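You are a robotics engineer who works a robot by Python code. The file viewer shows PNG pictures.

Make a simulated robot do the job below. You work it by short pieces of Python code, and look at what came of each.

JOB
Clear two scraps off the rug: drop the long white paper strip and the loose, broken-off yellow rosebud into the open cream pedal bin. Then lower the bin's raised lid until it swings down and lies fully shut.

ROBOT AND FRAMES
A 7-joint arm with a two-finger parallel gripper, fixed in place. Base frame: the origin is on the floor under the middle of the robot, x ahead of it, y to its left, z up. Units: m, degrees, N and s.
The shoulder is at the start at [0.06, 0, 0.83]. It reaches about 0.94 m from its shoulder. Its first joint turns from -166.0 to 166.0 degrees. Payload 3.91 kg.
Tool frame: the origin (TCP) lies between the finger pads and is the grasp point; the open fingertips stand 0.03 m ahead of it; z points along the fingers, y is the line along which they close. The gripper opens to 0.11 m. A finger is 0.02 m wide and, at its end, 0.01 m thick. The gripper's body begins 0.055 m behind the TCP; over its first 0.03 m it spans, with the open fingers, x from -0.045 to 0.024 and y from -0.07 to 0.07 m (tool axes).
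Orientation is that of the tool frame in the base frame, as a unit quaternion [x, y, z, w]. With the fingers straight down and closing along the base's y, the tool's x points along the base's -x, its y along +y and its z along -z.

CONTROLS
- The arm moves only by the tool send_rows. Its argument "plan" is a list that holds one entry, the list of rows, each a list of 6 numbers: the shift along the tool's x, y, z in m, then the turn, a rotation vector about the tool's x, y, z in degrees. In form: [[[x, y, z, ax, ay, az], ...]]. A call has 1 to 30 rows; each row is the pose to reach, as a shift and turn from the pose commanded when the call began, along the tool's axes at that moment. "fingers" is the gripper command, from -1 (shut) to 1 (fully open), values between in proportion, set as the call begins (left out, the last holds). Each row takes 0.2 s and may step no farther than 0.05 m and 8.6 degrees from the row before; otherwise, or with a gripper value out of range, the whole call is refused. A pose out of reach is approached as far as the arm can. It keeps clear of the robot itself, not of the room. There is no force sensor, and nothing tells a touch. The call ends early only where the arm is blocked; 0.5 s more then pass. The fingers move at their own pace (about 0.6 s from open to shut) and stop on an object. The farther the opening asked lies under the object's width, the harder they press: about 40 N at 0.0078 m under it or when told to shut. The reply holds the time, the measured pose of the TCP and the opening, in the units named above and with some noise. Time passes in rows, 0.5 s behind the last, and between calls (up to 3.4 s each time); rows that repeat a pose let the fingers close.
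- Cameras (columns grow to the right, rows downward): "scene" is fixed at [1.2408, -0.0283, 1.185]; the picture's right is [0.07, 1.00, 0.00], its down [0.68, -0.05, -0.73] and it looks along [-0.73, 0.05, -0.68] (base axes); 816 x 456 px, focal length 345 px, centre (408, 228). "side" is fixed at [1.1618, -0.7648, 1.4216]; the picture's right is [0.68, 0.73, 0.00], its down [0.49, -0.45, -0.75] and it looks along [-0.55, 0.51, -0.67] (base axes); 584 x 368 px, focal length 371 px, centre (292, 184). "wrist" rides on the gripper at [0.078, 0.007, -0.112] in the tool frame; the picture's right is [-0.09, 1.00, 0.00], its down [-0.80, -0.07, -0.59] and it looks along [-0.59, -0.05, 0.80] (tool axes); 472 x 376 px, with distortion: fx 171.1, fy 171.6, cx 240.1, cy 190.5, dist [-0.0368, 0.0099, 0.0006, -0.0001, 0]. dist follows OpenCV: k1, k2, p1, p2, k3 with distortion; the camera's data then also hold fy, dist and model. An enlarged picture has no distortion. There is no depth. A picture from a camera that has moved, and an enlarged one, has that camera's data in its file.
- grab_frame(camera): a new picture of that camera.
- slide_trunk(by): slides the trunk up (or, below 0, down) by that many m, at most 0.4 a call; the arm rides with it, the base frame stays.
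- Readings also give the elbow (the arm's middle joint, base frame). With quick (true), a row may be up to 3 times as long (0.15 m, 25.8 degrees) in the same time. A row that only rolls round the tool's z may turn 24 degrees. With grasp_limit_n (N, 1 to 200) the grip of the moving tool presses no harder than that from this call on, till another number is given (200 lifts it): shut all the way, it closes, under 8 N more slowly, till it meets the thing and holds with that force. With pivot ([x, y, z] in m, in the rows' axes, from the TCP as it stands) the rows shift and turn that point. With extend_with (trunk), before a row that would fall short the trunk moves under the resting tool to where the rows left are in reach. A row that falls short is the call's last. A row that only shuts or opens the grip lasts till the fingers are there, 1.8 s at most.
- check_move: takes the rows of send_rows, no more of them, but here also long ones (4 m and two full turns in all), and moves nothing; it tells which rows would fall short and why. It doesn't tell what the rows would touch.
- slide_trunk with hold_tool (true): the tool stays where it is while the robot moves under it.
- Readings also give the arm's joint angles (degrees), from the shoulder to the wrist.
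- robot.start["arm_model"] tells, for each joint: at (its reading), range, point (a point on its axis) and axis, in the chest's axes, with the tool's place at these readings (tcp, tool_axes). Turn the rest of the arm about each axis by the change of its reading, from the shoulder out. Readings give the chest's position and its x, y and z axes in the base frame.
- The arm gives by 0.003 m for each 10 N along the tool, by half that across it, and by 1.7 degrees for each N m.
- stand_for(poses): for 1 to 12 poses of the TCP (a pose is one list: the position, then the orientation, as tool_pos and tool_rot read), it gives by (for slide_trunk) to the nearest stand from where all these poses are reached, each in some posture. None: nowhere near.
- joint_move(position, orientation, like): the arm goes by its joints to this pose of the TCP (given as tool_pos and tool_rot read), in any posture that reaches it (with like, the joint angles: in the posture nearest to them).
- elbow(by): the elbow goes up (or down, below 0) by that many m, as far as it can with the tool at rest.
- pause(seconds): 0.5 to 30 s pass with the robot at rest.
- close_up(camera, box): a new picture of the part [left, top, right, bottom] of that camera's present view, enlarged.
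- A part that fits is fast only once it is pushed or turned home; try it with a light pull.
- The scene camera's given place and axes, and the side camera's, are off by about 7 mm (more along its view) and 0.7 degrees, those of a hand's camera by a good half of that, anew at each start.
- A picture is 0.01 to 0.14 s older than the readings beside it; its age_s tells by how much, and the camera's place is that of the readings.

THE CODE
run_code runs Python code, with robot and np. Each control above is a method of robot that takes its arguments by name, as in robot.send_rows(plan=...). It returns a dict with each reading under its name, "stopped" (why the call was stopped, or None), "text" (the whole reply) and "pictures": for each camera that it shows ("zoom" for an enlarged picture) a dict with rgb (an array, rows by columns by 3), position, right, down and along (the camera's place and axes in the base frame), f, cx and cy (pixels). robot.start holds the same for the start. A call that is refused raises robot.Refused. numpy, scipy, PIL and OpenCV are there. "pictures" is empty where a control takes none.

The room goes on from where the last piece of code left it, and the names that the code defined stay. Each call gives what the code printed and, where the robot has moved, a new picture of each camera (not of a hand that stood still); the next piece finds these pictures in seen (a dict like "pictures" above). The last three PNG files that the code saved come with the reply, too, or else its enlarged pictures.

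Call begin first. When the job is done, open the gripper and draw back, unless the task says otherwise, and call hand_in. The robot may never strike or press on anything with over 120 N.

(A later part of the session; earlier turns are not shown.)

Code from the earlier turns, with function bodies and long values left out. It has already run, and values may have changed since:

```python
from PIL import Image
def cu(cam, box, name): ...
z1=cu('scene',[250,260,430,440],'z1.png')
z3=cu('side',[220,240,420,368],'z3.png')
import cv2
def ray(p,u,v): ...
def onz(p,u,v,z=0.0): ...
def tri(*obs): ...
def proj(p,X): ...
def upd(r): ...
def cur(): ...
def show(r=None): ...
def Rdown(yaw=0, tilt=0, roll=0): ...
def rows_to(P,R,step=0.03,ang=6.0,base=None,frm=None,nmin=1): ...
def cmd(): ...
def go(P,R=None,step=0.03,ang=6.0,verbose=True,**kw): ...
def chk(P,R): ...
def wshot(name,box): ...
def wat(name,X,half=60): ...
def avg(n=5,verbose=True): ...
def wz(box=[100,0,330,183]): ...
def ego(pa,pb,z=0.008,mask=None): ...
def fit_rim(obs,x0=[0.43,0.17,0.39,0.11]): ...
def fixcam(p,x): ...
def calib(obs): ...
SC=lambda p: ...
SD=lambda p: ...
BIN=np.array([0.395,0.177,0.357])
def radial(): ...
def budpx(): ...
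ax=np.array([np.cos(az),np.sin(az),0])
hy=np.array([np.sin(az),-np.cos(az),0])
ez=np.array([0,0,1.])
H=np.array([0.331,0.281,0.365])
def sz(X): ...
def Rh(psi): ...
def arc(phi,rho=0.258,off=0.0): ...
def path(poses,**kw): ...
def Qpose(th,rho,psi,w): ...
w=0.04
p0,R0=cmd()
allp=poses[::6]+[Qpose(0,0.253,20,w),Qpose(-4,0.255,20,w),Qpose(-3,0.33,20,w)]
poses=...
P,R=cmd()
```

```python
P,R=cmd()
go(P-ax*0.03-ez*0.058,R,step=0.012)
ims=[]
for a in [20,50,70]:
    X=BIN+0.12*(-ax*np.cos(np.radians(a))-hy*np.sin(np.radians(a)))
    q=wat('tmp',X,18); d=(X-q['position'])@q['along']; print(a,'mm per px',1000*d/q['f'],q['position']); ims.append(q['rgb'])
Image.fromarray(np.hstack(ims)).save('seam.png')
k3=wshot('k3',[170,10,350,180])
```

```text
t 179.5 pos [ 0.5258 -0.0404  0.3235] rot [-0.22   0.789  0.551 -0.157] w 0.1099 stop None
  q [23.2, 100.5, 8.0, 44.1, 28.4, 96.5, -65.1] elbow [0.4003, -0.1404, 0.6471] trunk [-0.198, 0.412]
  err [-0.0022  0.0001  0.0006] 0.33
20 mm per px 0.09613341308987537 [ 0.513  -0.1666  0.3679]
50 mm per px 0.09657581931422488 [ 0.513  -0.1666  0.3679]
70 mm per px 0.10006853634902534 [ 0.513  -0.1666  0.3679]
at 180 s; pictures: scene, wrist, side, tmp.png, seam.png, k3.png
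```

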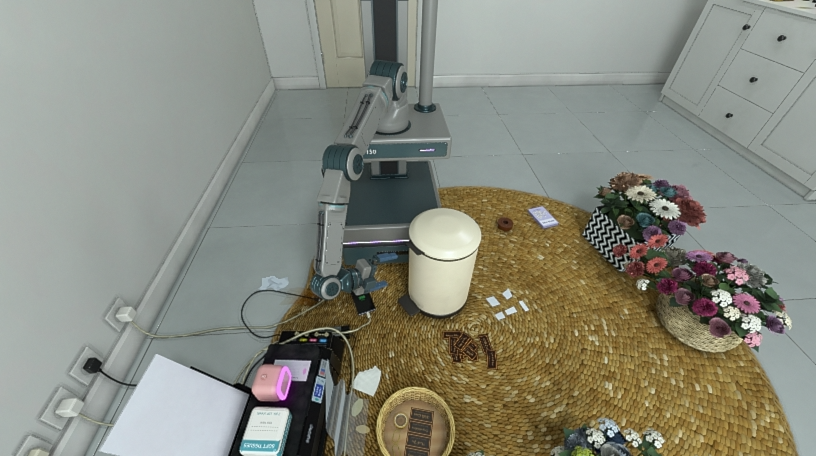

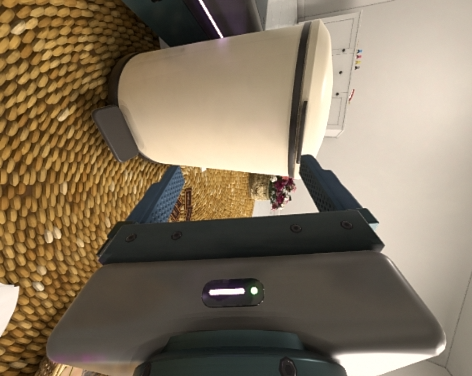

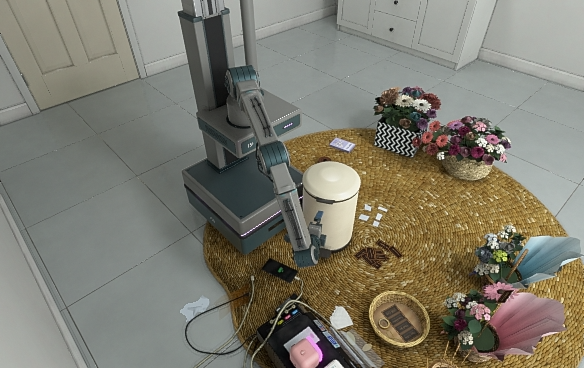

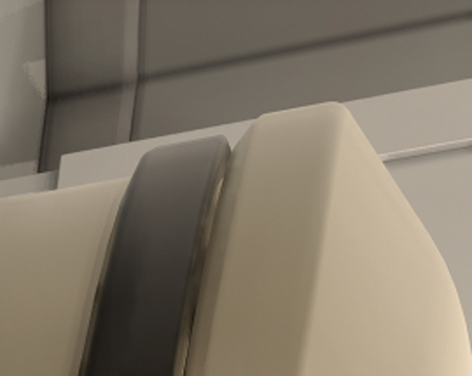

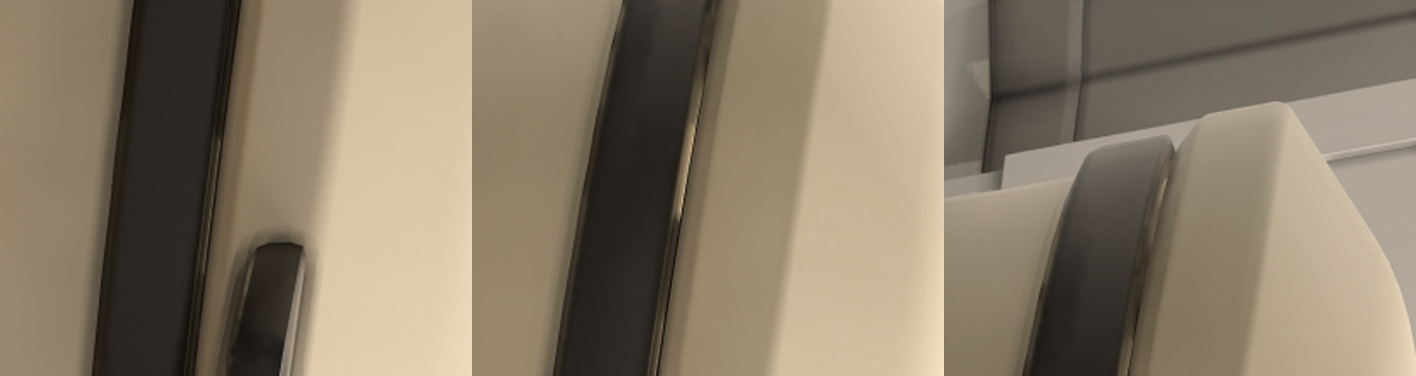

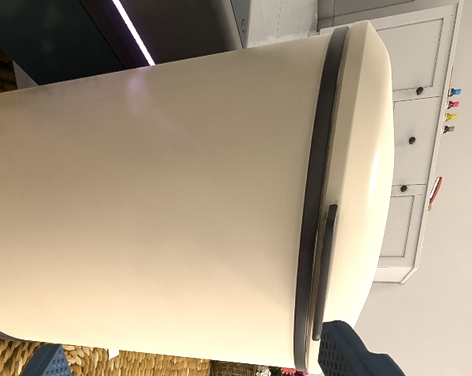

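```python
P,R=cmd()
go(P-ax*0.02+ez*0.2,R,step=0.025)
go([0.50,-0.12,0.80],Rdown(10,0),step=0.025,ang=5)
upd(robot.pause(seconds=1))
z1b=cu('scene',[250,260,430,440],'z1b.png'); z3b=cu('side',[220,240,420,368],'z3b.png')
Image.fromarray(np.vstack([z1['rgb'],z1b['rgb']])).save('cmp1.png')
Image.fromarray(np.vstack([z3['rgb'],z3b['rgb']])).save('cmp2.png')
a=robot.start['pictures']['scene']['rgb'].astype(float); b=robot.grab_frame(camera='scene')['pictures']['scene']['rgb'].astype(float)
d=np.abs(cv2.GaussianBlur(a,(3,3),0)-cv2.GaussianBlur(b,(3,3),0)).max(2)
Image.fromarray(np.clip(d*3,0,255).astype(np.uint8)).save('diff.png')
```

```text
t 181.7 pos [ 0.5363 -0.058   0.5238] rot [-0.221  0.791  0.55  -0.154] w 0.1099 stop None
  q [26.0, 71.3, 8.3, 70.9, 29.7, 98.1, -63.2] elbow [0.4003, -0.1583, 0.8353] trunk [-0.198, 0.412]
  err [-0.0022 -0.0004  0.0009] 0.45
t 185.2 pos [ 0.4968 -0.1193  0.801 ] rot [-0.084  0.996 -0.003  0.003] w 0.1099 stop None
  q [7.1, 12.8, -9.3, 103.0, 1.9, 64.1, -26.7] elbow [0.1788, -0.0228, 1.1143] trunk [-0.198, 0.412]
  err [-0.0032  0.0007  0.001 ] 0.6
z1b.png (456, 816, 3) {'position': array([ 1.2408, -0.0283,  1.185 ]), 'right': array([0.0683, 0.9977, 0.    ]), 'down': array([ 0.6795, -0.0465, -0.7322]), 'along': array([-0.7305,  0.05  , -0.6811]), 'f': 873.1, 'cx': 580.3, 'cy': -81.1, 'age_s': 0.112}
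z3b.png (368, 584, 3) {'position': array([ 1.1618, -0.7648,  1.4216]), 'right': array([0.6798, 0.7334, 0.    ]), 'down': array([ 0.4887, -0.453 , -0.7456]), 'along': array([-0.5468,  0.5069, -0.6663]), 'f': 1065.7, 'cx': 211.5, 'cy': -161.0, 'age_s': 0.103}
at 186 s; pictures: scene, wrist, side, cmp1.png, cmp2.png, diff.png
```

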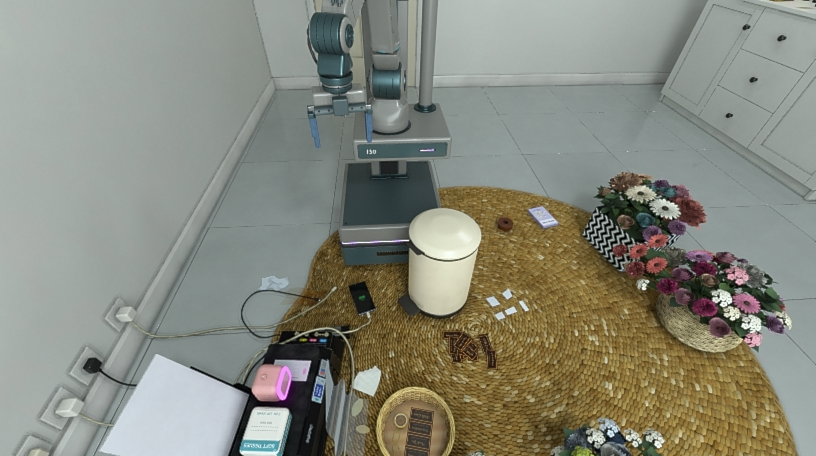

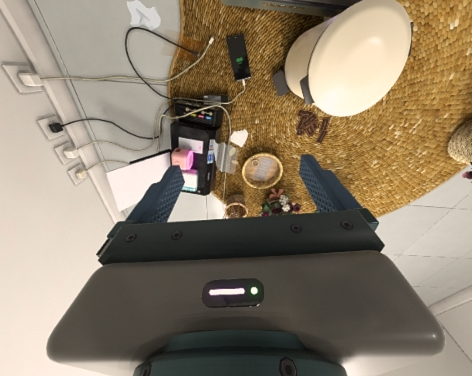

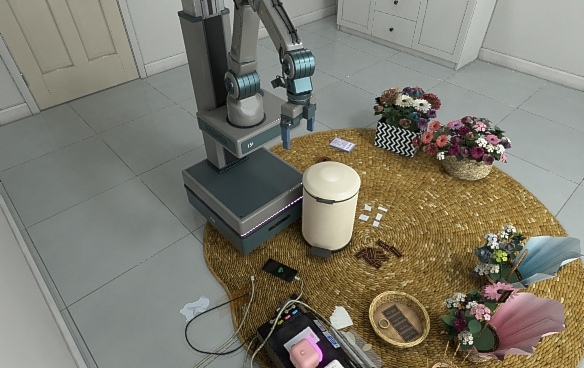

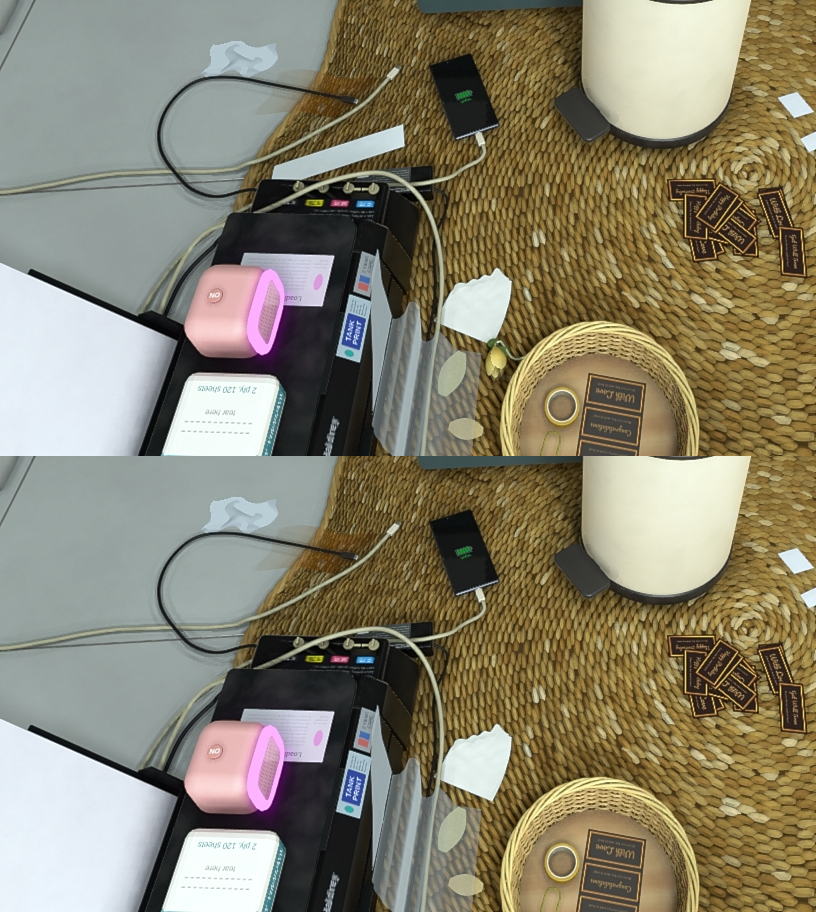

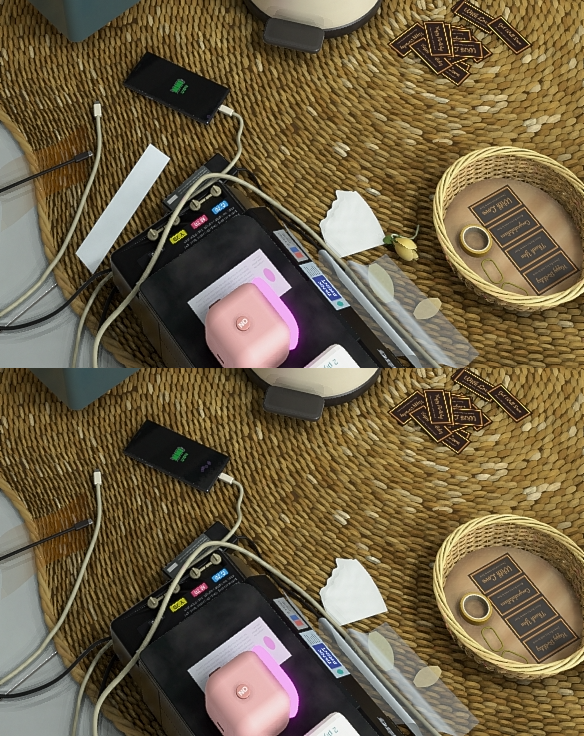

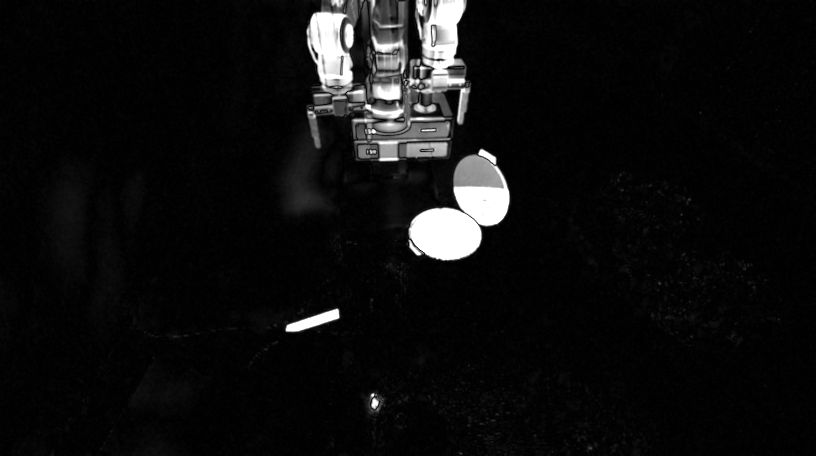

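Request:
hand_in()

```text
Handed in.
```

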